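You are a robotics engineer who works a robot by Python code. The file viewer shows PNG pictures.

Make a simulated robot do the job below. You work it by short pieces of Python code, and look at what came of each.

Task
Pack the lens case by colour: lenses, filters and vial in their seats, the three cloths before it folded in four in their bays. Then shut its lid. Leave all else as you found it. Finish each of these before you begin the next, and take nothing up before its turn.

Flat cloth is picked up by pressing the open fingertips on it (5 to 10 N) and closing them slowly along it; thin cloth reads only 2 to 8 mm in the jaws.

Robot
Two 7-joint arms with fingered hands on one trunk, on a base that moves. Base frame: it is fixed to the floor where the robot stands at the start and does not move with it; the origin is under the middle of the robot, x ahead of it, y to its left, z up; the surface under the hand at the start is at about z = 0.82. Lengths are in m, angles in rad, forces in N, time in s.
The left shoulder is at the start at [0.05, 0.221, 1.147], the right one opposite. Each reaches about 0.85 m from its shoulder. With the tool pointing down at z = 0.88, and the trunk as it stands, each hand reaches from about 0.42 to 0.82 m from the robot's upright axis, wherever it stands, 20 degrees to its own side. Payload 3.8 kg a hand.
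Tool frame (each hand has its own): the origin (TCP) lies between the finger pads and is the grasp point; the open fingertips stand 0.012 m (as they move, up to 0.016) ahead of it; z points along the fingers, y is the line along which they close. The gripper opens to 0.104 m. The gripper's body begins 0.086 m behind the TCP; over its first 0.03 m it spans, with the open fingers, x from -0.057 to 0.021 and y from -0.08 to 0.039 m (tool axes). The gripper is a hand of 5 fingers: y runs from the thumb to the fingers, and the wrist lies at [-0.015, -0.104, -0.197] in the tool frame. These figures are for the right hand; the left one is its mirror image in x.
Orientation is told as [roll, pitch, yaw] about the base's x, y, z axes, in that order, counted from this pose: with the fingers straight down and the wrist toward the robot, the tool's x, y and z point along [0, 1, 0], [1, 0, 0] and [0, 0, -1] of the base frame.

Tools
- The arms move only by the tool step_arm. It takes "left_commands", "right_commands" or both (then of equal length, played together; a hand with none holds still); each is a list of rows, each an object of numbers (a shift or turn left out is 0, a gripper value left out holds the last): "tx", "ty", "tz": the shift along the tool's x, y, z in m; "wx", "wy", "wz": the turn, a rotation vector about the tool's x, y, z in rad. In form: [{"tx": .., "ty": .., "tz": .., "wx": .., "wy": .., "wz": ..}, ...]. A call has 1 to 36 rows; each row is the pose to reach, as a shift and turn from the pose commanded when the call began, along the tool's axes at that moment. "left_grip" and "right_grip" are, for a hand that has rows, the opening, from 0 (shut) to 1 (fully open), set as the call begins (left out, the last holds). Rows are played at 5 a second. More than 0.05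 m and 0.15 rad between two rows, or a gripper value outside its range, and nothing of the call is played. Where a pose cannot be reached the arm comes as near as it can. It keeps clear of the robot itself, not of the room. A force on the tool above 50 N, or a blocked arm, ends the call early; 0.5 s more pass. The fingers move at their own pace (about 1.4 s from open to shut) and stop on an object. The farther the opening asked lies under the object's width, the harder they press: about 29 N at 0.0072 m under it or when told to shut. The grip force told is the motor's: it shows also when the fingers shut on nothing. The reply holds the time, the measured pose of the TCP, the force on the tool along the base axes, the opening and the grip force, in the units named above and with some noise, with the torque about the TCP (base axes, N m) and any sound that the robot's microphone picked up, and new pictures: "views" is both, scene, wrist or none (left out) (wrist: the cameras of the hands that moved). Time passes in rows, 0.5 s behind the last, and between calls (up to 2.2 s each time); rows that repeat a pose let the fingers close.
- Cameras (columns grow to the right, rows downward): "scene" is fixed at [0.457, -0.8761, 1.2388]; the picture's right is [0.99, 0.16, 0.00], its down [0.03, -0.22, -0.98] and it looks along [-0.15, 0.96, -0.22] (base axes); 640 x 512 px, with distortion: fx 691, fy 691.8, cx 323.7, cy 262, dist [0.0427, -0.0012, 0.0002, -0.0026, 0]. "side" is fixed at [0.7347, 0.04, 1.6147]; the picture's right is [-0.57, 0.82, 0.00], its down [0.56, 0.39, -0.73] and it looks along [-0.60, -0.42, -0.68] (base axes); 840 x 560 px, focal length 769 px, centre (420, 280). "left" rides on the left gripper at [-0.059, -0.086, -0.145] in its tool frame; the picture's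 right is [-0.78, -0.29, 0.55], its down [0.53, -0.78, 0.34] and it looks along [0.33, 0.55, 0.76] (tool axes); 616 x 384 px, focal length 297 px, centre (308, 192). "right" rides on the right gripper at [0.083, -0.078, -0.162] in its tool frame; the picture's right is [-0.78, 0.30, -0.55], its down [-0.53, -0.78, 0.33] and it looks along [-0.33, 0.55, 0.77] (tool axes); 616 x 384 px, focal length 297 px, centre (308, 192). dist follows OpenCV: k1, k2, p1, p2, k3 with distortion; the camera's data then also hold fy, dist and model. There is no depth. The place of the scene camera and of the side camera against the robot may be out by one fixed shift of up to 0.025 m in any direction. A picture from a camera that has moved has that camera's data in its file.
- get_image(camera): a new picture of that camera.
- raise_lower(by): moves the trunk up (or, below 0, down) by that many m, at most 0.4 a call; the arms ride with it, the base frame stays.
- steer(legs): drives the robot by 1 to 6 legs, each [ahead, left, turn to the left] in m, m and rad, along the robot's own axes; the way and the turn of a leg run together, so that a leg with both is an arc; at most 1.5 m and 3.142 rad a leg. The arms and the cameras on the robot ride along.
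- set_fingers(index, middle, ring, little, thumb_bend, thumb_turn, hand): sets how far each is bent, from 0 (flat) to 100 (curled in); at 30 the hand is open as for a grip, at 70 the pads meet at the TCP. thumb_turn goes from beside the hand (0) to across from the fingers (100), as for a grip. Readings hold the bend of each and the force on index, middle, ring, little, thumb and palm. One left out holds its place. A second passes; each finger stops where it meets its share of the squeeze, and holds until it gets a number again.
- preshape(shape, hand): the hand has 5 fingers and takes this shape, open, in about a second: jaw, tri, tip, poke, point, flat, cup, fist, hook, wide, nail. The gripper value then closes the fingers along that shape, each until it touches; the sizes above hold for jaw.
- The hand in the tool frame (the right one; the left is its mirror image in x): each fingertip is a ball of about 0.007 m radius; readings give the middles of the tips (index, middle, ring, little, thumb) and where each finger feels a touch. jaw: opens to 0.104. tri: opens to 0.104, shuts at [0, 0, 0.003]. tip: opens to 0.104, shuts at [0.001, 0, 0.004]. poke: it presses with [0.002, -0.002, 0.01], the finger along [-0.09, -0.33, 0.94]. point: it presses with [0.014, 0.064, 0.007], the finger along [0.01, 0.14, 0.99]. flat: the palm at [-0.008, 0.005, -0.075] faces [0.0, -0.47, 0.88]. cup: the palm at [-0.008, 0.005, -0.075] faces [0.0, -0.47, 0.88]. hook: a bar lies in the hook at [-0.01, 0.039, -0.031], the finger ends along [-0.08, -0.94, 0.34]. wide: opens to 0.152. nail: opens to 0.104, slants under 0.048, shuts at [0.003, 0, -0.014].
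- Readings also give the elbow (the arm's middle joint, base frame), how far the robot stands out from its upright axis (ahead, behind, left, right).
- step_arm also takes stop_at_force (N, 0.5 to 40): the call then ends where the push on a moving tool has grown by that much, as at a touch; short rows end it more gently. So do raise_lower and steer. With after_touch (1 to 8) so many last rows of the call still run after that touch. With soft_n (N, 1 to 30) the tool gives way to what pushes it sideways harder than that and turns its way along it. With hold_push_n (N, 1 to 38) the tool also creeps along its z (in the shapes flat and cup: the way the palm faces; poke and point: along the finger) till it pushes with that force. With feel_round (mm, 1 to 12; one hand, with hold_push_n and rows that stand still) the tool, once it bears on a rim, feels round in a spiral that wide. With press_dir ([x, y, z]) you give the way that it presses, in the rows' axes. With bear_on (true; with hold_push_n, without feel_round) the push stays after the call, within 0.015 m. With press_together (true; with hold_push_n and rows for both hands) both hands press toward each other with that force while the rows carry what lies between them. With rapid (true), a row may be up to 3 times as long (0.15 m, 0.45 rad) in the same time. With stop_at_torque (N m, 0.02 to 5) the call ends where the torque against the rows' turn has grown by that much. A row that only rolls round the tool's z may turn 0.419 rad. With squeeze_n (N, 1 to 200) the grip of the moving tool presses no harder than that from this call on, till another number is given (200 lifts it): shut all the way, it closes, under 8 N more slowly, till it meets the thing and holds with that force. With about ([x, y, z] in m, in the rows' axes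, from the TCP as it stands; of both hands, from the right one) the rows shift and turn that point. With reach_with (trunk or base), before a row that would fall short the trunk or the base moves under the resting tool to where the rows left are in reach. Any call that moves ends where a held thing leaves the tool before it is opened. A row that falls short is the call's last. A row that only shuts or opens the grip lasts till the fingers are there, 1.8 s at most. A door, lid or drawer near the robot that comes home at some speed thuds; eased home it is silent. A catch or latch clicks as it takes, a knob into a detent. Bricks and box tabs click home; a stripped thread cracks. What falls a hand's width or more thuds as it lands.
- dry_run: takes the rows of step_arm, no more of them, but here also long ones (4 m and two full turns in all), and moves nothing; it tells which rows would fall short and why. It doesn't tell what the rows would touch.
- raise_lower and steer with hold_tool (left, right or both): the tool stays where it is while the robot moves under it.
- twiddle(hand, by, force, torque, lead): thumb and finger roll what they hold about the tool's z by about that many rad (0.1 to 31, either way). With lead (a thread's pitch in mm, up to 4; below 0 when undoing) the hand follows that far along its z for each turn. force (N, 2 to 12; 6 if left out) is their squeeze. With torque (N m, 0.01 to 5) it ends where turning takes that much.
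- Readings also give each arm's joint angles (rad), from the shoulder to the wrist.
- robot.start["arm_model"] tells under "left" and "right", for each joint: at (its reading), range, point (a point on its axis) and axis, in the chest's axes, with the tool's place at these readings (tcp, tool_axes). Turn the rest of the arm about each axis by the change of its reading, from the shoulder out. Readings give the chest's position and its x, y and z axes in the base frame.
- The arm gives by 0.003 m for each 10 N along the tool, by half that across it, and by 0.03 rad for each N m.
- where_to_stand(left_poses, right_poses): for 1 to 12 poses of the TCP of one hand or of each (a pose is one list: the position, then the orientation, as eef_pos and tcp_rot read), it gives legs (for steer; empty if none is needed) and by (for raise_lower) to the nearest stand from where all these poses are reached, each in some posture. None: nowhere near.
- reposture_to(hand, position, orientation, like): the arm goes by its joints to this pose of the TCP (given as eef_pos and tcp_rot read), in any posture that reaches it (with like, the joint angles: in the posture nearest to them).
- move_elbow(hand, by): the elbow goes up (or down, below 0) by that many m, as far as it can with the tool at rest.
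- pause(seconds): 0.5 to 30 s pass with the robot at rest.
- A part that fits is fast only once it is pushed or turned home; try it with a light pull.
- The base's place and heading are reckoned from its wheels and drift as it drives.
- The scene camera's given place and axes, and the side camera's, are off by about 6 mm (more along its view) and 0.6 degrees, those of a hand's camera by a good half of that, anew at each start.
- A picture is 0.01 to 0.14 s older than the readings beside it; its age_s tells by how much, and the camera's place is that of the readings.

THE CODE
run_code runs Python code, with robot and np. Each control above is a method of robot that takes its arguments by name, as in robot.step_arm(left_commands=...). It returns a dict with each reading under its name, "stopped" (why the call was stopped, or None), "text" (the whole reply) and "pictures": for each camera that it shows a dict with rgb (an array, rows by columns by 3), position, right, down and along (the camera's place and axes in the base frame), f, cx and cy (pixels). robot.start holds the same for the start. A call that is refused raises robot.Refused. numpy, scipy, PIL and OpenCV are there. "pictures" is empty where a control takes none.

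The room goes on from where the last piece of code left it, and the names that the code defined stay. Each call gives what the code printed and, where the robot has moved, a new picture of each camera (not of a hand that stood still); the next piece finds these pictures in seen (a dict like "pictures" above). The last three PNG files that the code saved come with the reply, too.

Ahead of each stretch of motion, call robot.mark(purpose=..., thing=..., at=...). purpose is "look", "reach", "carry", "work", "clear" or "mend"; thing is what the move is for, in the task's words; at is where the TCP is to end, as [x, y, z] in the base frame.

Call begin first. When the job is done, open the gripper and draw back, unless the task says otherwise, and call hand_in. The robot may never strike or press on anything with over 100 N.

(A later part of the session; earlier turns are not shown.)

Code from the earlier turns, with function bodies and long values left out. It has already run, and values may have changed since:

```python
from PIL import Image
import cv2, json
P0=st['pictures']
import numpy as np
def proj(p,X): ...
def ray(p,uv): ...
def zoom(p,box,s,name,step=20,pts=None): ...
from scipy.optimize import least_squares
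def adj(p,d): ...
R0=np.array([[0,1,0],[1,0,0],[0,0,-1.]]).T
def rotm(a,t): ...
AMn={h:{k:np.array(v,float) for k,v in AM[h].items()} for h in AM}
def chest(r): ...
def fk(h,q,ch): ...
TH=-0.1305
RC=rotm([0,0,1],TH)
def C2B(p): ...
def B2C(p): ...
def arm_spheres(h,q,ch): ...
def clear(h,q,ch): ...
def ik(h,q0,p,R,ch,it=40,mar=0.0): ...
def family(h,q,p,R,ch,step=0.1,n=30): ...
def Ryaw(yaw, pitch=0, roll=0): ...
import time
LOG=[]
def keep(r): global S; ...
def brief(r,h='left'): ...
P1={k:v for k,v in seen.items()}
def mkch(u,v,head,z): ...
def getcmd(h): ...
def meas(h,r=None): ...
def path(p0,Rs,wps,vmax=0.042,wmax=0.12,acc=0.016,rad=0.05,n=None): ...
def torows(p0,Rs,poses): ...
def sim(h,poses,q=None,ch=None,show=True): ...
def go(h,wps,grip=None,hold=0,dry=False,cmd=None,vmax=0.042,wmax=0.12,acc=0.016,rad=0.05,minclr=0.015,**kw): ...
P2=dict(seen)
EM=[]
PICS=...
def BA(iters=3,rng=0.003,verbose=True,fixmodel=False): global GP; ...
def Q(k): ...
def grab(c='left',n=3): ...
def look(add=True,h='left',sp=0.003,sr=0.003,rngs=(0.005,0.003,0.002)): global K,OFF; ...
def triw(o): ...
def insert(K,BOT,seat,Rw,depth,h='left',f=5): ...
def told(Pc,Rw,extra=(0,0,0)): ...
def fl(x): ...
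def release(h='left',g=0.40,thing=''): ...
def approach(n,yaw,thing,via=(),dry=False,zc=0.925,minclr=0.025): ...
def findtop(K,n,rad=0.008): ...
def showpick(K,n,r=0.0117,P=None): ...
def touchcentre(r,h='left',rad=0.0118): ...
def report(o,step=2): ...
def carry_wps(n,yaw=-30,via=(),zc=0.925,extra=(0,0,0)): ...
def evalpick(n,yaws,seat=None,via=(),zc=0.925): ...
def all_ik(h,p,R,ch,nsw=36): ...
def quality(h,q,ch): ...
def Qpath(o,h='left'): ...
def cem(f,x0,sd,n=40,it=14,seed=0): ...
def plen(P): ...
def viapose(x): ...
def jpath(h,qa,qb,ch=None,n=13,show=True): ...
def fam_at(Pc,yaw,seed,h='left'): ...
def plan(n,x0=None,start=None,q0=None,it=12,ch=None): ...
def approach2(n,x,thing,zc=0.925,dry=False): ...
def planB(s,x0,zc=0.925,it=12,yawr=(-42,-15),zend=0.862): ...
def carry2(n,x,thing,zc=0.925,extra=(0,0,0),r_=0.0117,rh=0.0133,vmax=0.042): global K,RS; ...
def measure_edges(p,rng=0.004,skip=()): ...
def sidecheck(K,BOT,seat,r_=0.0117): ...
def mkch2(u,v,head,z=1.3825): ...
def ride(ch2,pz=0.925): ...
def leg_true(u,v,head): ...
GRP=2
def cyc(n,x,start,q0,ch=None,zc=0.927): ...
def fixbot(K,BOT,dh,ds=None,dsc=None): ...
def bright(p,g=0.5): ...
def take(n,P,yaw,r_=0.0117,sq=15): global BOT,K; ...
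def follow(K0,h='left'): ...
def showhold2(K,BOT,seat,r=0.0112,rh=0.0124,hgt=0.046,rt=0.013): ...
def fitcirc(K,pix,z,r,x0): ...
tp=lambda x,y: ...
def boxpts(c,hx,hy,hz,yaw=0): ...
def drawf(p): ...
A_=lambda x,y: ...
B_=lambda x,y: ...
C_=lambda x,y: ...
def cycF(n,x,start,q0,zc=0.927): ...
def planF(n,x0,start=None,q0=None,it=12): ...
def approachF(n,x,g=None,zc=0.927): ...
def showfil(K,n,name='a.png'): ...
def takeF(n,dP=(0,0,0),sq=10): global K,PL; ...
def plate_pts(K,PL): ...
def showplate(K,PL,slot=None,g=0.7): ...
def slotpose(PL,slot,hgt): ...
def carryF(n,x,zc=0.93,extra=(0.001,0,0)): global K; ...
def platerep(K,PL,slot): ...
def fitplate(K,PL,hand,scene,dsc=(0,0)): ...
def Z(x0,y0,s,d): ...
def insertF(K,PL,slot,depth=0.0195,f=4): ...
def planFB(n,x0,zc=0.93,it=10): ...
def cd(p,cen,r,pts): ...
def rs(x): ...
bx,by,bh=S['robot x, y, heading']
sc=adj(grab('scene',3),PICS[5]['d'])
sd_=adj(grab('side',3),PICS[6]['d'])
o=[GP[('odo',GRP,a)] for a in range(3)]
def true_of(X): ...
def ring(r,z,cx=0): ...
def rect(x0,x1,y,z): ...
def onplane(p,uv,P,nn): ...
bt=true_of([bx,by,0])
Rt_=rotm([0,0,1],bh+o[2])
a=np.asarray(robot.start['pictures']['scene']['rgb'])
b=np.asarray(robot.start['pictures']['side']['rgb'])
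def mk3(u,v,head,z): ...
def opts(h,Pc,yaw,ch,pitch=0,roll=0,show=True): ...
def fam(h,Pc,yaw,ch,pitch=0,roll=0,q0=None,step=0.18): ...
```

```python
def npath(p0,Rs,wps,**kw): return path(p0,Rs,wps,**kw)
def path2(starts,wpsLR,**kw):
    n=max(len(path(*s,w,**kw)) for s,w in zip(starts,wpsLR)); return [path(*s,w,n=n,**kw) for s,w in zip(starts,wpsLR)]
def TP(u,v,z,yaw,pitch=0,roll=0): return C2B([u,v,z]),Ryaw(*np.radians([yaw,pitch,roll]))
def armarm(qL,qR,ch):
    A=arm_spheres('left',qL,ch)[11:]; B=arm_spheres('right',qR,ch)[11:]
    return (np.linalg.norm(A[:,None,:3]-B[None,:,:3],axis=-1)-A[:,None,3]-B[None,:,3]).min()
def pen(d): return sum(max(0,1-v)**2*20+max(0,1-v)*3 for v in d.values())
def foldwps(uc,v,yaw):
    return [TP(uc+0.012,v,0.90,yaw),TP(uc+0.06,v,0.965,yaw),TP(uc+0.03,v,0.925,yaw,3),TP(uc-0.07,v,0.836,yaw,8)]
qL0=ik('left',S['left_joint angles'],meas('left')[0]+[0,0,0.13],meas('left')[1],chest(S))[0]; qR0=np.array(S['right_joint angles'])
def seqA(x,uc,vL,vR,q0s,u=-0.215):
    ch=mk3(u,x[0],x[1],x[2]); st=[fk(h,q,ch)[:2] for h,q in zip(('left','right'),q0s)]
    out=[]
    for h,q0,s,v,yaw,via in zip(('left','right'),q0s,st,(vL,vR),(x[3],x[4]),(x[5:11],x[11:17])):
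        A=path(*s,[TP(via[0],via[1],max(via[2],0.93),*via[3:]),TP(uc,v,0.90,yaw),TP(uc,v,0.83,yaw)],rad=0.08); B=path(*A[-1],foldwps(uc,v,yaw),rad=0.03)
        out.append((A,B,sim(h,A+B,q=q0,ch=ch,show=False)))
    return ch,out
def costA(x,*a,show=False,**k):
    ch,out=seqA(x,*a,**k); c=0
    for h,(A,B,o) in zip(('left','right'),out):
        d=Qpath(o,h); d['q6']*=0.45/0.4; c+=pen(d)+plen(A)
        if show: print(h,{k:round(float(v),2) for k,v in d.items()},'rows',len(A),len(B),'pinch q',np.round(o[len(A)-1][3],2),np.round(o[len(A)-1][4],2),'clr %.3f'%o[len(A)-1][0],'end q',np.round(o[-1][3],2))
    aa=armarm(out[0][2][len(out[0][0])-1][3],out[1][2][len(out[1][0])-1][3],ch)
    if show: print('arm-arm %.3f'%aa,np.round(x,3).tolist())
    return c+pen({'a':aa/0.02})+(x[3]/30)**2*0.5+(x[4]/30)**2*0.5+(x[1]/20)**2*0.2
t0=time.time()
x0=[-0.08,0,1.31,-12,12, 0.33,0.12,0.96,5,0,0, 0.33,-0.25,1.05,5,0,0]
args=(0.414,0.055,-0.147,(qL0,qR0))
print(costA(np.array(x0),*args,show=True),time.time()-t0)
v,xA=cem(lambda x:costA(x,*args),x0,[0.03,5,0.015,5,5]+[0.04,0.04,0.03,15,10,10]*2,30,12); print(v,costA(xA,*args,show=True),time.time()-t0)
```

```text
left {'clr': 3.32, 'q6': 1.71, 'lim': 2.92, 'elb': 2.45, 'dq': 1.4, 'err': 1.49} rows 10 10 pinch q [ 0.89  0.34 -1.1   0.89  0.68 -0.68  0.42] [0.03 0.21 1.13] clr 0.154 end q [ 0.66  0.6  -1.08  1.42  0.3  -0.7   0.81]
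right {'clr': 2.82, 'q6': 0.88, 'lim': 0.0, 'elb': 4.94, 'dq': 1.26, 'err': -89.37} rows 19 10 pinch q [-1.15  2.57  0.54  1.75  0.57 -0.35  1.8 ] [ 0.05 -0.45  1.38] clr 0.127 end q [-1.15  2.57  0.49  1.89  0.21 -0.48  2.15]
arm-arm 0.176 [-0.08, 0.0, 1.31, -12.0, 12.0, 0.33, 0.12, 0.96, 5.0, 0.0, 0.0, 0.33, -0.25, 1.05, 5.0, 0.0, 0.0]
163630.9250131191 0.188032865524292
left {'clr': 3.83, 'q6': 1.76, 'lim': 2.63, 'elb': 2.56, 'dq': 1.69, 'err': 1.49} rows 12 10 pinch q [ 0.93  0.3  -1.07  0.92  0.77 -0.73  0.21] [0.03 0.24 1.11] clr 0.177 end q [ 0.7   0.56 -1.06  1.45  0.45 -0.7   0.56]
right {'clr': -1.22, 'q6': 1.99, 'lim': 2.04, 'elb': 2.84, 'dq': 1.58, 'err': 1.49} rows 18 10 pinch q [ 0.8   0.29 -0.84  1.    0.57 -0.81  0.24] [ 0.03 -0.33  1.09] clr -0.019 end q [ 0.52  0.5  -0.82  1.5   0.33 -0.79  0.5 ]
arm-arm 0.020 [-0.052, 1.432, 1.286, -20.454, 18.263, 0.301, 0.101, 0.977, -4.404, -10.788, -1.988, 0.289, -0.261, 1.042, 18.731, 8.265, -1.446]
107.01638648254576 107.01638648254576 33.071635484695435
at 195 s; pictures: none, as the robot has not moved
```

```python
ch=mk3(-0.215,-0.07,0,1.30)
p,R,pts,_=fk('right',qR0,ch); print('right start',np.round(B2C(p),3),np.round(B2C(pts[3]),3))
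qp,e=ik('right',[1.28,0.27,-2.0,0.9,1.15,-0.42,0.75],*TP(0.414,-0.147,0.83,18),ch); print(np.round(qp,2),clear('right',qp,ch))
qh=sim('right',[TP(0.414,-0.147,z,18) for z in (0.85,0.87,0.89,0.9)],q=qp,ch=ch,show=False)[-1][3]; print('hover',np.round(qh,2))
for s in np.linspace(0,1,11):
    q=qR0+(qh-qR0)*s; p,R,pts,_=fk('right',q,ch); print('%.1f'%s,np.round(B2C(p),2),'z',np.round(RC.T@R[:,2],2),'elbow',np.round(B2C(pts[3]),2),'clr %.3f'%clear('right',q,ch)[0])
o=sim('right',path(*TP(0.414,-0.147,0.83,18),foldwps(0.414,-0.147,18),rad=0.03),q=qp,ch=ch,show=False)
for k in o: print('%.3f'%k[0],np.round(k[3],2))
rs_=np.random.RandomState(1); res_=[]
st=fk('right',qR0,ch)[:2]
def fR(x,show=False):
    A=path(*st,[TP(*x[:6]),TP(0.414,-0.147,0.91,18),TP(0.414,-0.147,0.83,18)],rad=0.1); B=path(*A[-1],foldwps(0.414,-0.147,18),rad=0.03); o=sim('right',A+B,q=qR0,ch=ch,show=False)
    d=Qpath(o,'right'); d['q6']*=0.45/0.38; d['err']=max(d['err'],-1)
    if show: print({k:round(float(v),2) for k,v in d.items()},len(A),np.round(o[len(A)-1][3],2),np.round(x,2).tolist(),'len %.2f'%plen(A))
    return pen(d)+plen(A)
for x0 in ([0.3,-0.3,1.3,0,20,0],[0.3,-0.35,1.15,0,20,0],[0.35,-0.25,1.25,15,10,0]):
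    v,x=cem(fR,x0,[0.05,0.06,0.07,20,15,15],30,8); print(v); fR(x,True)
```

```text
right start [ 0.184 -0.49   1.323] [-0.186 -0.579  1.354]
[ 1.3   0.25 -1.99  0.86  1.18 -0.43  0.71] (np.float64(0.07036862614631789), 11)
hover [ 1.46  0.37 -1.98  1.1   1.16 -0.55  0.78]
0.0 [ 0.18 -0.49  1.32] z [-0.04  0.01 -1.  ] elbow [-0.19 -0.58  1.35] clr 0.118
0.1 [ 0.22 -0.5   1.27] z [-0.03  0.18 -0.98] elbow [-0.17 -0.58  1.32] clr 0.118
0.2 [ 0.26 -0.49  1.21] z [-0.04  0.31 -0.95] elbow [-0.15 -0.58  1.28] clr 0.118
0.3 [ 0.29 -0.46  1.14] z [-0.07  0.41 -0.91] elbow [-0.12 -0.57  1.25] clr 0.100
0.4 [ 0.32 -0.42  1.08] z [-0.1   0.46 -0.88] elbow [-0.08 -0.55  1.23] clr 0.066
0.5 [ 0.35 -0.36  1.03] z [-0.14  0.46 -0.88] elbow [-0.05 -0.53  1.21] clr 0.041
0.6 [ 0.36 -0.3   0.99] z [-0.17  0.43 -0.89] elbow [-0.02 -0.5   1.2 ] clr 0.030
0.7 [ 0.37 -0.24  0.95] z [-0.18  0.36 -0.91] elbow [ 0.01 -0.47  1.2 ] clr 0.036
0.8 [ 0.38 -0.2   0.92] z [-0.16  0.26 -0.95] elbow [ 0.04 -0.44  1.21] clr 0.055
0.9 [ 0.39 -0.17  0.9 ] z [-0.1   0.14 -0.99] elbow [ 0.07 -0.41  1.23] clr 0.080
1.0 [ 0.41 -0.15  0.9 ] z [ 0. -0. -1.] elbow [ 0.08 -0.37  1.24] clr 0.101
0.076 [ 1.33  0.26 -1.99  0.89  1.18 -0.45  0.71]
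0.088 [ 1.38  0.3  -1.98  0.95  1.2  -0.49  0.71]
0.097 [ 1.44  0.32 -1.95  0.98  1.26 -0.55  0.66]
0.100 [ 1.47  0.28 -1.91  0.9   1.39 -0.6   0.51]
0.101 [ 1.48  0.3  -1.92  0.92  1.35 -0.57  0.55]
0.103 [ 1.48  0.36 -2.01  1.09  1.11 -0.49  0.85]
0.102 [ 1.45  0.42 -2.04  1.23  0.82 -0.49  1.12]
0.079 [ 1.37  0.48 -2.    1.33  0.56 -0.52  1.32]
0.062 [ 1.31  0.52 -1.97  1.39  0.4  -0.55  1.41]
0.054 [ 1.28  0.53 -1.96  1.4   0.35 -0.57  1.44]
106.13003679740513
{'clr': -1.22, 'q6': 1.98, 'lim': 2.04, 'elb': 2.35, 'dq': 1.6, 'err': 1.49} 18 [ 0.84  0.19 -0.9   0.86  0.57 -0.75  0.24] [0.26, -0.35, 1.11, 10.94, 2.51, -1.07] len 0.70
106.13133500500408
{'clr': -1.22, 'q6': 1.98, 'lim': 2.04, 'elb': 2.35, 'dq': 1.55, 'err': 1.49} 18 [ 0.84  0.19 -0.89  0.86  0.56 -0.75  0.24] [0.27, -0.33, 1.08, 12.35, 2.2, 1.05] len 0.70
106.13507777864781
{'clr': -1.22, 'q6': 2.0, 'lim': 1.73, 'elb': 2.35, 'dq': 1.55, 'err': 1.49} 18 [ 0.83  0.18 -0.86  0.86  0.54 -0.76  0.22] [0.24, -0.35, 1.13, 9.46, 4.76, 2.1] len 0.70
at 195 s; pictures: none, as the robot has not moved
```

```python
p0,R_0=meas('left')
robot.mark(purpose='clear',thing='vial',at=fl(p0+[0,0,0.135]))
go('left',[(p0+[0,0,0.135],R_0)],minclr=0.03)
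leg=leg_true(-0.218,-0.07,0.0); print(leg)
robot.mark(purpose='reach',thing='purple cloth',at=fl(told([0.414,0.055,0.83],R0)[0]))
r=keep(robot.steer(legs=[leg])); print(r['stopped'],r['robot x, y, heading'],np.round(B2C(np.array(r['robot x, y, heading'][:2]+[0])),3),r['chest position']); brief(r,'left'); brief(r,'right')
g0=GRP; GRP=3
for a in range(3): GP[('odo',GRP,a)]=GP[('odo',g0,a)]
K=look(sp=0.006,rngs=(0.008,0.004,0.002)); KR=look(h='right',sp=0.006,rngs=(0.008,0.004,0.002))
```

```text
t 196.9 stop None | uvz [ 0.2126 -0.1508  0.997 ] rot [0.004, -0.002, -0.571] F [0.1, -0.2, 0.3] w 0.0367 g 0.0
   q [0.483, 1.091, -0.962, 2.086, 0.349, -1.288, 1.401] elbow [0.143 0.231 1.252] lid clr 0.107(47) chest [0.1217, -0.0195, 1.3825]
   sim q [ 0.487  1.092 -0.963  2.085  0.355 -1.288  1.403] rows 6
[0.06769577083944409, -0.027783706238005763, 0.8415900381275705]
stopped in leg 1: the robot was blocked (the scanner: something stands in the base's way); the commanded pose is now the measured one [0.1398, -0.0531, -0.862] [-0.265 -0.025  0.   ] [0.1218, -0.0292, 1.3827]
t 200.0 stop stopped in leg 1: the robot was blocked (the scanner: something stands in the base's way); the commanded pose is now the measured one | uvz [ 0.2265 -0.1141  0.9973] rot [0.002, 0.0, -0.48] F [-0.4, -0.3, -0.1] w 0.0367 g 0.1
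   q [0.485, 1.091, -0.962, 2.086, 0.351, -1.288, 1.401] elbow [0.123 0.26  1.252] lid clr 0.120(27) chest [0.1218, -0.0292, 1.3827]
t 200.0 stop stopped in leg 1: the robot was blocked (the scanner: something stands in the base's way); the commanded pose is now the measured one | uvz [-0.2572 -0.5954  1.4218] rot [0.01, -0.002, -0.859] F [0.6, -0.1, 0.0] w 0.1036 g 0.0
   q [0.442, 1.716, 0.185, 1.855, 1.71, -1.506, 0.311] elbow [-0.592 -0.413  1.438] lid clr 0.331(0) chest [0.1218, -0.0292, 1.3827]
pnp n 227 med res 0.07 px d [-4.2 -7.3  3.5 -5.8  0.4 -3.2] sd [0.3 0.3 0.3 0.7 1.  0.4]
true tcp [ 0.2267 -0.1223  0.9961] true-told [ 0.2 -8.2 -1.2] tool z in case [-3.5e-03  1.0e-04 -1.0e+00]
pnp n 66 med res 0.14 px d [ -3.3  -1.8  -7.3  -6.3  -0.2 -21.6] sd [2.6 2.1 3.6 2.8 2.7 1.3]
true tcp [-0.2646 -0.5968  1.4189] true-told [-7.4 -1.4 -2.9] tool z in case [ 0.0081  0.0056 -1.    ]
at 200 s; pictures: scene, right, left, side
```

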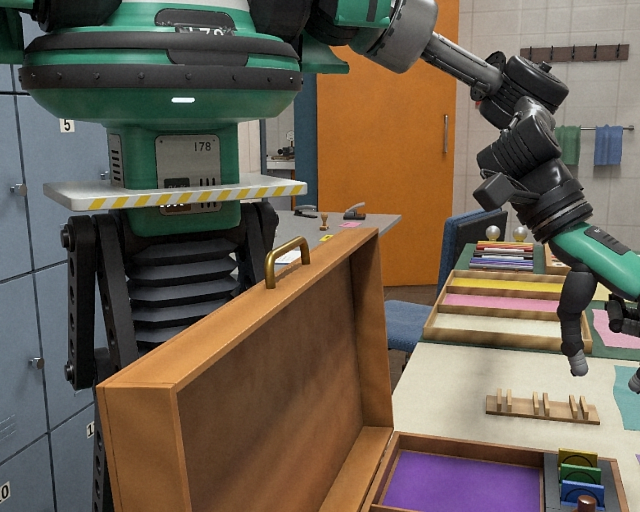

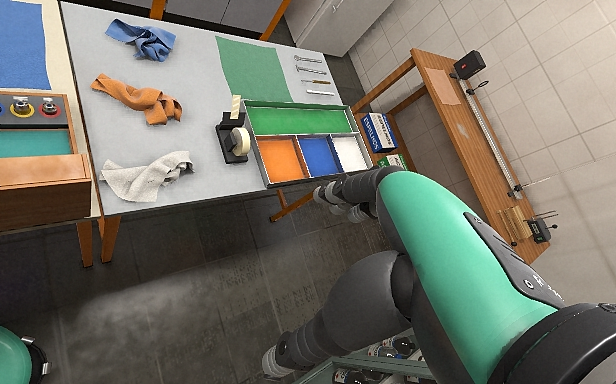

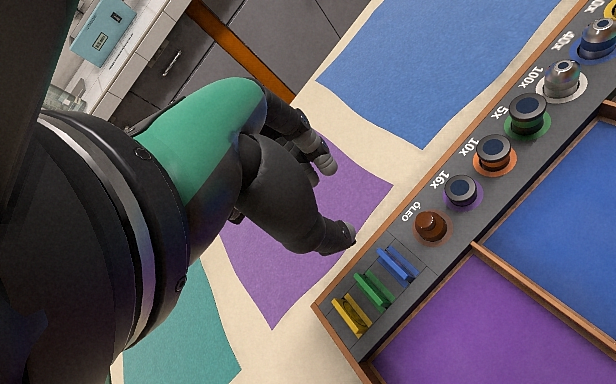

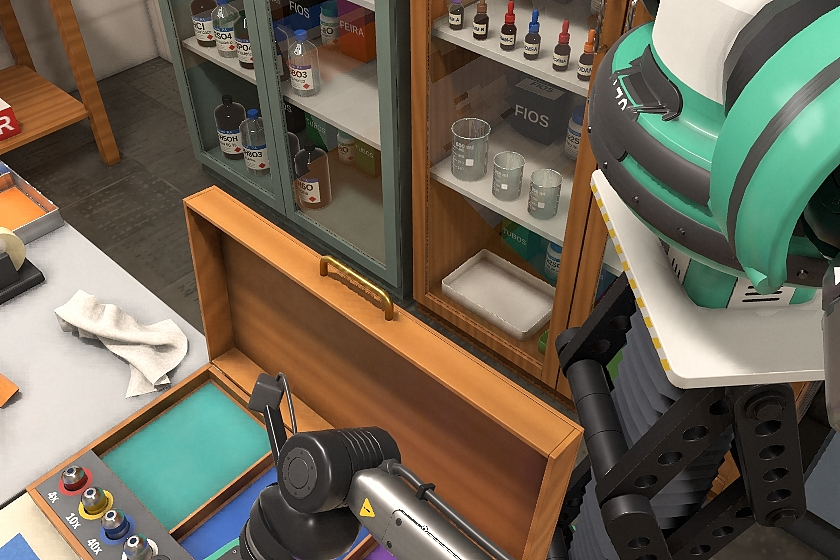

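```python
print(S['text'])
p=grab('right'); zoom(bright(p,0.5),(0,170,240,384),5,'a.png',20)
zoom(bright(Q(PICS[17]),0.5),(370,0,616,384),3,'b.png',20)
zoom(bright(grab('side'),0.5),(500,280,840,560),3.5,'c.png',20)
for hd in (0,-20,-42):
    for u in (-0.22,-0.26,-0.30):
        pass
print(robot.where_to_stand(left_poses=[fl(C2B([0.414,0.055,0.83]))+[0,0,TH-0.26]],right_poses=[fl(C2B([0.414,-0.147,0.83]))+[0,0,TH+0.26]]))
```

```text
t: 200.0
left_eef_pos: [0.6153, -0.205, 0.9973]
left_tcp_rot: [0.002, 0.0, -0.48]
left_contact_force: [-0.4, -0.3, -0.1]
left_ft_torque: [0.03, -0.05, 0.03]
left_width: 0.0367
left_gripper_force: 0.1
left_shape: tri
left_bend: [55.0, 55.0, 95.0, 96.0, 56.0, 100.0]
left_finger forces: [0.0, 0.1, 0.0, 0.0, 0.1, 0.0]
left_fingertips: [[-0.0084, 0.0257, 0.0044], [0.0085, 0.0267, 0.0041], [0.0251, -0.0067, -0.0555], [0.0366, -0.0075, -0.0623], [-0.0001, -0.0272, 0.0032]]
left_joint angles: [0.485, 1.091, -0.962, 2.086, 0.351, -1.288, 1.401]
left_elbow: [0.561, 0.179, 1.252]
right_eef_pos: [0.0731, -0.6193, 1.4218]
right_tcp_rot: [0.01, -0.002, -0.859]
right_contact_force: [0.6, -0.1, 0.0]
right_ft_torque: [0.02, 0.08, -0.02]
right_width: 0.1036
right_gripper_force: 0.0
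right_shape: jaw
right_bend: [30.0, 30.0, 30.0, 30.0, 30.0, 97.0]
right_finger forces: [0.1, 0.1, 0.1, 0.0, 0.1, 0.0]
right_fingertips: [[0.0061, 0.0581, 0.0028], [-0.0111, 0.0589, 0.0039], [-0.0276, 0.0591, 0.0009], [-0.0432, 0.0567, -0.0186], [0.0, -0.0592, 0.0018]]
right_joint angles: [0.442, 1.716, 0.185, 1.855, 1.71, -1.506, 0.311]
right_elbow: [-0.235, -0.3948, 1.438]
the trunk leant on something, up to 5 N
trunk travel left (down, up): [-0.453, 0.003]
robot x, y, heading: [0.1398, -0.0531, -0.862]
stands out: [0.48, 0.38, 0.54, 0.57]
chest position: [0.1218, -0.0292, 1.3827]
chest axes: [[0.65, -0.7599, -0.0003], [0.7599, 0.65, 0.0], [0.0002, -0.0002, 1.0]]
stops so far: 1
stopped in leg 1: the robot was blocked (the scanner: something stands in the base's way); the commanded pose is now the measured one
{'stopped': None, 'text': 'legs: [[0.0, 0.0, 0.524]]\nby: -0.3', 'legs': [[0.0, 0.0, 0.524]], 'by': -0.3, 'pictures': {}}
at 200 s; pictures: scene, side, a.png, b.png, c.png
```

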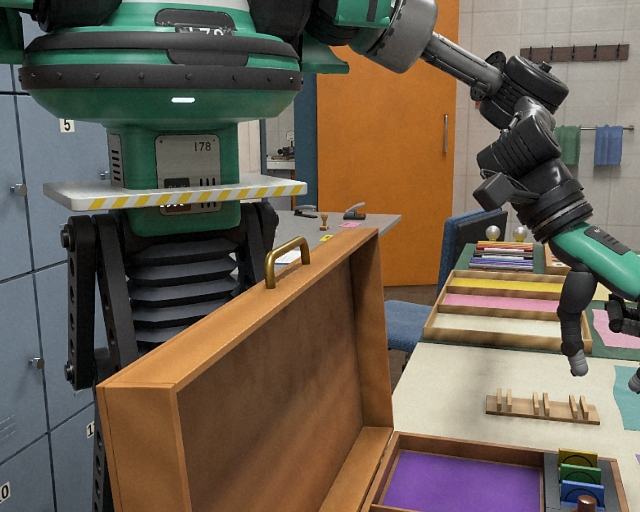

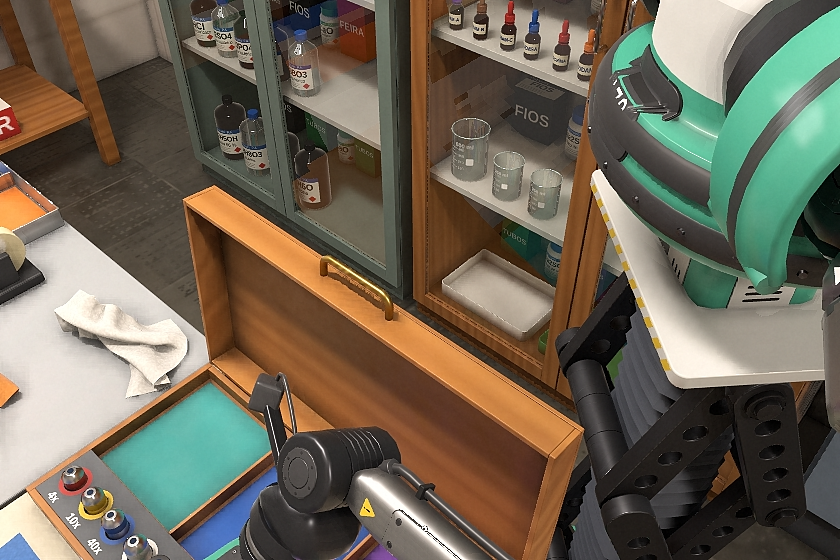

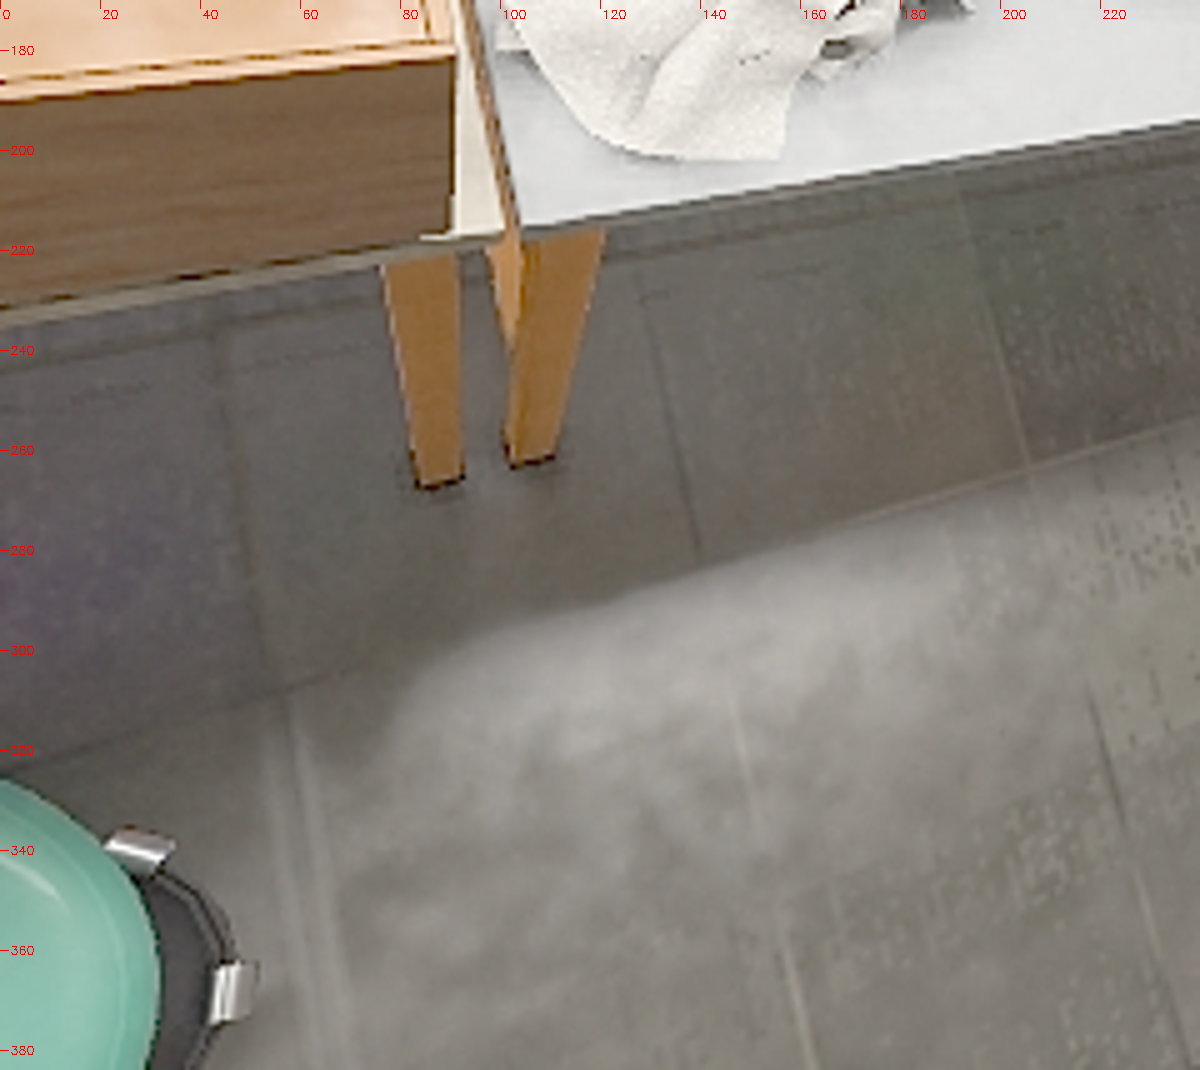

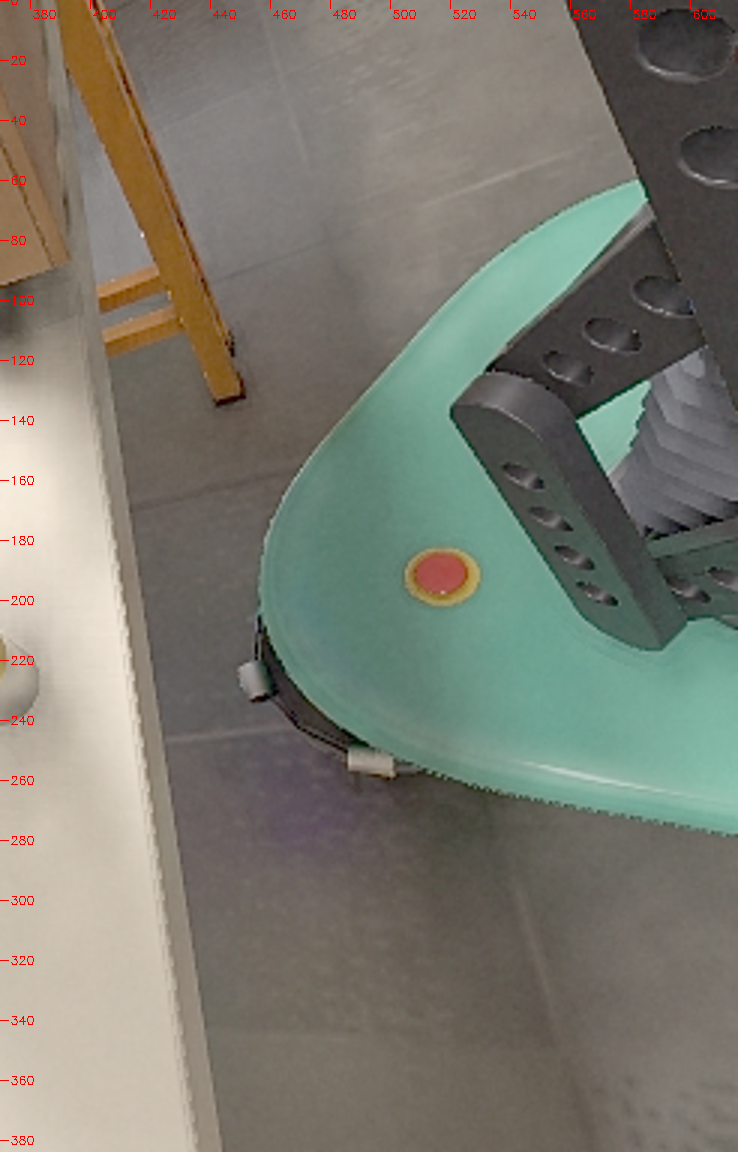

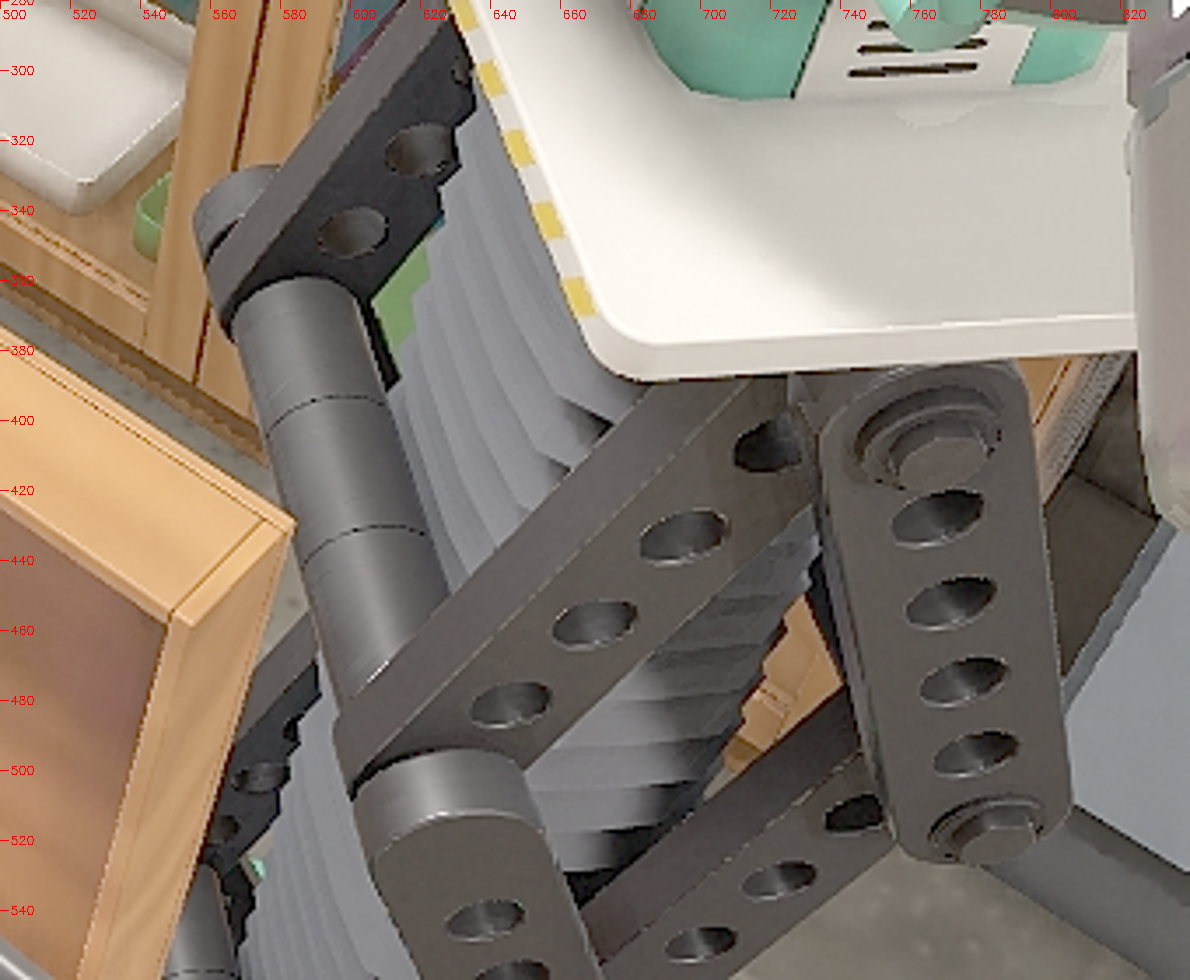

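```python
sc=adj(grab('scene',3),PICS[5]['d']); sd_=adj(grab('side',3),PICS[6]['d'])
zoom(bright(sc,0.45),(40,200,300,512),3.5,'a.png',20)
bx,by,bh=S['robot x, y, heading']; o=[GP[('odo',GRP,a)] for a in range(3)]; bt=true_of([bx,by,0]); Rt_=rotm([0,0,1],bh+o[2]); print('true stand',np.round(B2C(bt),3),np.degrees(bh+o[2]-TH))
def sym(uL,uR,x0):
    s=least_squares(lambda x:np.r_[proj(sd_,(bt+Rt_@x)[None])[0]-uL,proj(sc,(bt+Rt_@(x*[1,-1,1]))[None])[0]-uR],x0); print(np.round(s.x,3),np.round(s.fun,1)); return s.x
tp_=sym((769,411),(62,238),[0,0.14,1.1]); rk=sym((786,519),(68,373),[-0.1,0.14,0.95])
fk_=rk*[-1,1,1]+[2*tp_[0],0,0]; print('front knee',np.round(fk_,3),'case',np.round(B2C(bt+Rt_@fk_),3),proj(sd_,(bt+Rt_@fk_)[None]))
a=np.asarray(grab('side',3)['rgb']).astype(float); b=np.asarray(PICS[6]['p']['rgb']).astype(float)
for box in [(170,175,260,260),(300,240,410,330),(530,400,600,470)]:
    A_=cv2.cvtColor(a[box[1]:box[3],box[0]:box[2]].astype(np.float32),cv2.COLOR_RGB2GRAY); B_=cv2.cvtColor(b[box[1]:box[3],box[0]:box[2]].astype(np.float32),cv2.COLOR_RGB2GRAY); print(cv2.phaseCorrelate(A_,B_))
```

```text
true stand [-0.264 -0.027  0.   ] -42.89104977024717
[-0.033  0.138  1.09 ] [-0.2 -1.9 -2.   1.8]
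[-0.117  0.133  0.893] [-0.  -2.  -1.9  1.6]
front knee [0.05  0.133 0.893] case [-0.137  0.036  0.893] [[628.0030203  528.37710966]]
((0.03976564341708411, 0.15178630479891808), 0.7482335081218201)
((0.0985671241395778, 0.11129066980336688), 0.8741739454975834)
((-0.1239998109208571, 0.023291329589469), 0.450815412549325)
at 200 s; pictures: a.png
```

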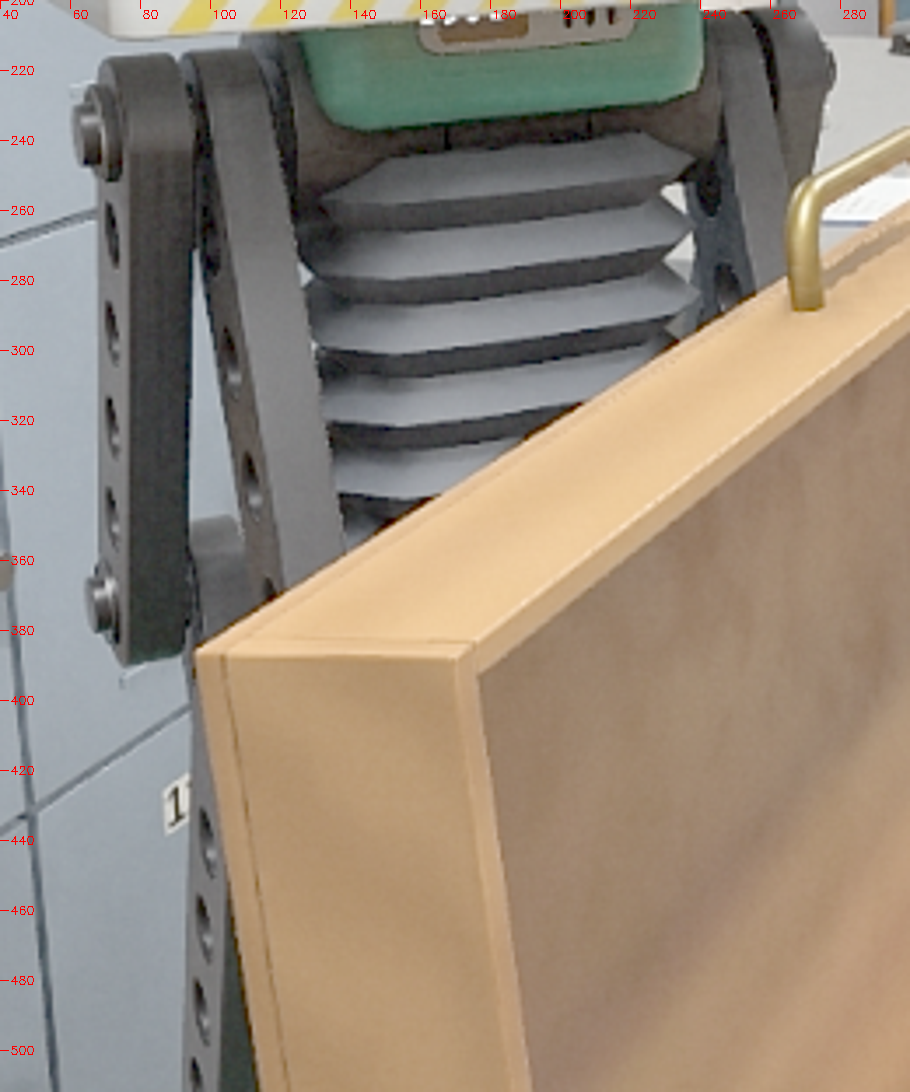

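```python
print([(l['t'],l['robot x, y, heading'],l['stopped']) for i,l in enumerate(LOG) if i>0 and (l['robot x, y, heading'][2]-LOG[i-1]['robot x, y, heading'][2])**2+(l['robot x, y, heading'][0]-LOG[i-1]['robot x, y, heading'][0])**2>1e-5 or (i+1<len(LOG) and abs(LOG[i+1]['robot x, y, heading'][1]-l['robot x, y, heading'][1])>0.003)])
Rb=rotm([0,0,1],bh); b0=np.array([bx,by,0])
cm=getcmd('right')
def RP(x,y,z,yaw=0,pitch=0,roll=0): return b0+Rb@np.array([x,y,z]),Rb@rotm([0,0,1],np.radians(yaw))@rotm([0,1,0],-np.radians(pitch))@rotm([1,0,0],np.radians(roll))@R0
ps=[RP(0.5,-0.3,1.15),RP(0.4,-0.15,0.9,0,-40)]+[RP(x,-0.05,0.82,0,-55) for x in np.arange(0.32,0.0,-0.02)]
d=robot.dry_run(right_commands=torows(*cm,ps)); print(d['text'])
```

```text
[(2.9, [0.0012, -0.0004, -0.001], None), (11.3, [0.0954, -0.1604, -0.96], None), (78.2, [0.0954, -0.1604, -0.96], None), (84.1, [0.1377, -0.0445, -0.955], None), (196.9, [0.1377, -0.0446, -0.955], None), (200.0, [0.1398, -0.0531, -0.862], "stopped in leg 1: the robot was blocked (the scanner: something stands in the base's way); the commanded pose is now the measured one")]
right hand would fall short: row 2, 3, 4, 5, 6, 7, 8, 9, 10, 11, 12, 13, 14, 15, 16, 17, 18 (row 2: joint 1, 2 at its end (1 is at the shoulder); short by 0.12 m and 0.262 rad; no clear posture reaches the last pose from here; it does with the base 0.141 m ahead and 0.141 to the left; with reach_with the robot looks for a place from which the rows are in reach)
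right fingertips at the last pose, as now bent (base frame): [[0.139, -0.12, 0.771], [0.126, -0.131, 0.769], [0.116, -0.145, 0.772], [0.114, -0.165, 0.784], [0.092, -0.074, 0.867]]
at 200 s; pictures: scene, side
```

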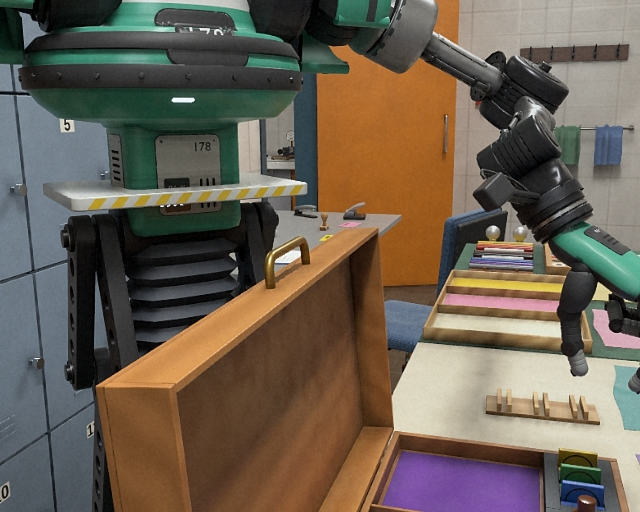

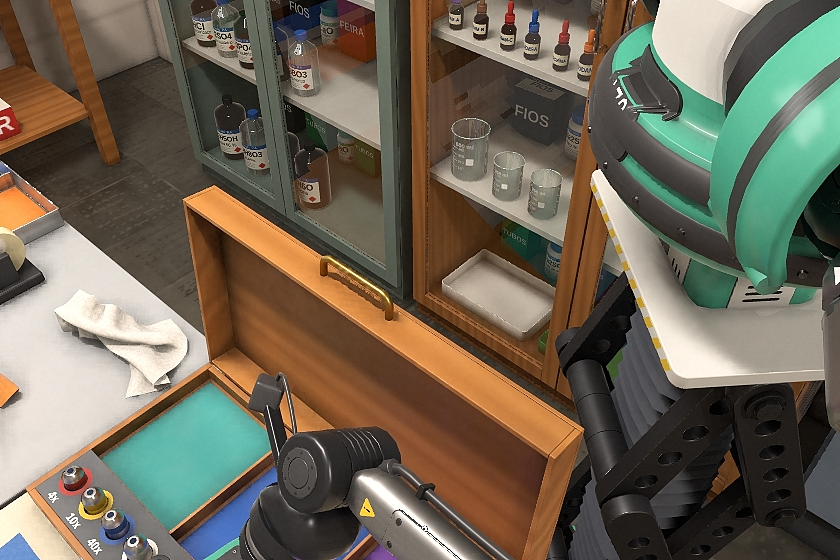

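```python
cm=getcmd('left')
def probe(z,y,yaw=0,pitch=-50,x0=0.34):
    xs=np.arange(x0,-0.02,-0.015)
    ps=[RP(0.38,0.2,max(z,0.95),yaw,-15),RP(x0+0.01,y,z,yaw,pitch)]+[RP(x,y,z,yaw,pitch) for x in xs]
    d=robot.dry_run(left_commands=torows(*cm,ps))['text'].split('\n')[0]
    import re
    m=re.search(r'row (\d+)',d); i=int(m.group(1)) if m else None
    print(z,y,'first short row',i,'x=',None if i is None or i<3 else round(xs[i-3],3),d[d.find('('):][:150])
for z in (0.8,0.9,1.0,1.1):
    for y in (0.12,0.0): probe(z,y)
```

```text
0.8 0.12 first short row 14 x= 0.175 (row 14: the arm would meet the robot's body; short by 0.01 m and 0.0 rad; no clear posture reaches the last pose from here; it does with the base 0.0
0.8 0.0 first short row 14 x= 0.175 (row 14: the arm would meet the robot's body; short by 0.01 m and 0.0 rad; no clear posture reaches the last pose from here; it does with the base 0.0
0.9 0.12 first short row 19 x= 0.1 (row 19: the arm would meet the robot's body; short by 0.007 m and 0.0 rad; no clear posture reaches the last pose from here; it does with the base -0
0.9 0.0 first short row 20 x= 0.085 (row 20: the arm would meet the robot's body; short by 0.011 m and 0.0 rad; no clear posture reaches the last pose from here; it does with the base -0
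1.0 0.12 first short row 21 x= 0.07 (row 21: joint 4 at its end (1 is at the shoulder); short by 0.009 m and 0.0 rad; the last pose is in reach with the trunk moved by -0.4 m; with reach
1.0 0.0 first short row 23 x= 0.04 (row 23: the arm would meet the robot's body; short by 0.007 m and 0.0 rad; no clear posture reaches the last pose from here; it does with the base -0
1.1 0.12 first short row 17 x= 0.13 (row 17: joint 4 at its end (1 is at the shoulder); short by 0.017 m and 0.0 rad; the last pose is in reach with the trunk moved by -0.4 m; with reach
1.1 0.0 first short row 22 x= 0.055 (row 22: the arm would meet the robot's body; short by 0.009 m and 0.0 rad; no clear posture reaches the last pose from here; it does with the base -0
at 200 s; pictures: scene, side
```

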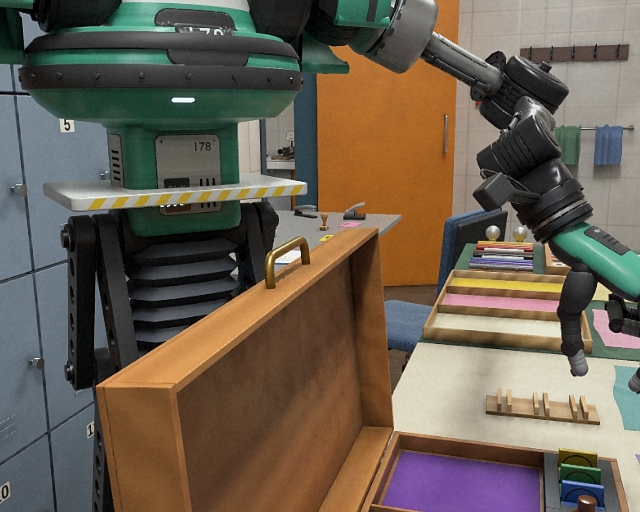

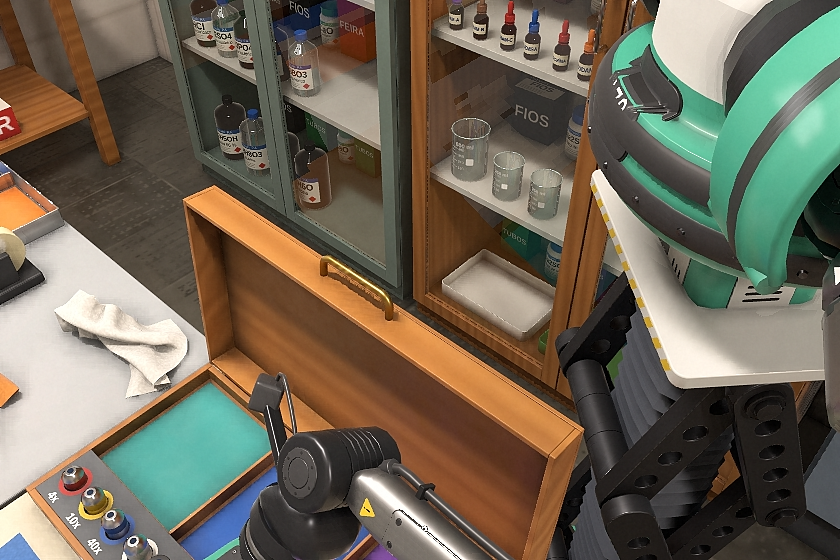

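```python
import re
def probe(z,y,yaw=0,pitch=-50,x0=0.36,x1=-0.02,d_=(-1,0)):
    xs=np.arange(0,x0-x1,0.02); P=[np.array([x0+d_[0]*s,y+d_[1]*s]) for s in xs]
    ps=[RP(0.38,0.25,max(z,0.92),yaw/2,-15),RP(*P[0],z,yaw,pitch)]+[RP(*p,z,yaw,pitch) for p in P[1:]]
    d=robot.dry_run(left_commands=torows(*cm,ps))['text'].split('\n')[0]
    m=re.search(r'\(row (\d+): ([^;]*); short by ([\d.]+)',d)
    if not m: return None
    i=int(m.group(1)); 
    if 'body' not in m.group(2) or i<3: return (i,m.group(2)[:22])
    return np.round(P[i-2]-np.array(d_)*float(m.group(3)),3).tolist()
for z in (0.68,0.72,0.75,0.78,0.80,0.82,0.85,0.88,0.92,0.96,1.0): print(z,[probe(z,y,x0=0.30 if z<0.76 else 0.36,pitch=-40 if z<0.76 else -50) for y in (0.0,0.10,0.14,0.16,0.18,0.20)])
print('from the left side')
for z in (0.72,0.8,0.9): print(z,[probe(z,0.36,90,-40,x0=x,x1=x-0.34,d_=(0,-1)) for x in (0.14,0.1,0.05,0.0,-0.05,-0.1)])
```

```text
0.68 [(2, 'the arm is stretched'), [0.186, 0.1], [0.186, 0.14], [0.186, 0.16], [0.16, 0.18], None]
0.72 [[0.186, 0.0], [0.187, 0.1], [0.187, 0.14], [0.188, 0.16], [0.159, 0.18], None]
0.75 [[0.186, 0.0], [0.187, 0.1], [0.188, 0.14], [0.188, 0.16], [0.159, 0.18], None]
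0.78 [[0.185, 0.0], [0.185, 0.1], [0.185, 0.14], [0.185, 0.16], [0.15, 0.18], None]
0.8 [[0.185, 0.0], [0.185, 0.1], [0.185, 0.14], [0.185, 0.16], [0.14, 0.18], None]
0.82 [[0.185, 0.0], [0.185, 0.1], [0.186, 0.14], [0.186, 0.16], [0.149, 0.18], None]
0.85 [[0.15, 0.0], [0.15, 0.1], [0.151, 0.14], [0.151, 0.16], [0.15, 0.18], None]
0.88 [[0.129, 0.0], [0.13, 0.1], [0.131, 0.14], [0.131, 0.16], None, None]
0.92 [[0.067, 0.0], [0.094, 0.1], [0.074, 0.14], None, None, None]
0.96 [None, [0.077, 0.1], [0.034, 0.14], (19, 'joint 4 at its end (1 '), (18, 'joint 4 at its end (1 '), (18, 'joint 4 at its end (1 ')]
1.0 [[0.046, 0.0], (17, 'joint 4 at its end (1 '), (16, 'joint 4 at its end (1 '), (16, 'joint 4 at its end (1 '), (16, 'joint 4 at its end (1 '), (15, 'joint 4 at its end (1 ')]
from the left side
0.72 [[0.14, 0.205], [0.1, 0.205], [0.05, 0.204], [0.0, 0.205], [-0.05, 0.205], [-0.1, 0.206]]
0.8 [[0.14, 0.204], [0.1, 0.204], [0.05, 0.203], [0.0, 0.204], [-0.05, 0.269], [-0.1, 0.306]]
0.9 [None, [0.1, 0.11], (9, 'joint 3, 7 at its end '), (7, 'joint 3, 7 at its end '), (5, 'joint 3, 7 at its end '), (2, 'joint 3, 7 at its end ')]
at 200 s; pictures: scene, side
```

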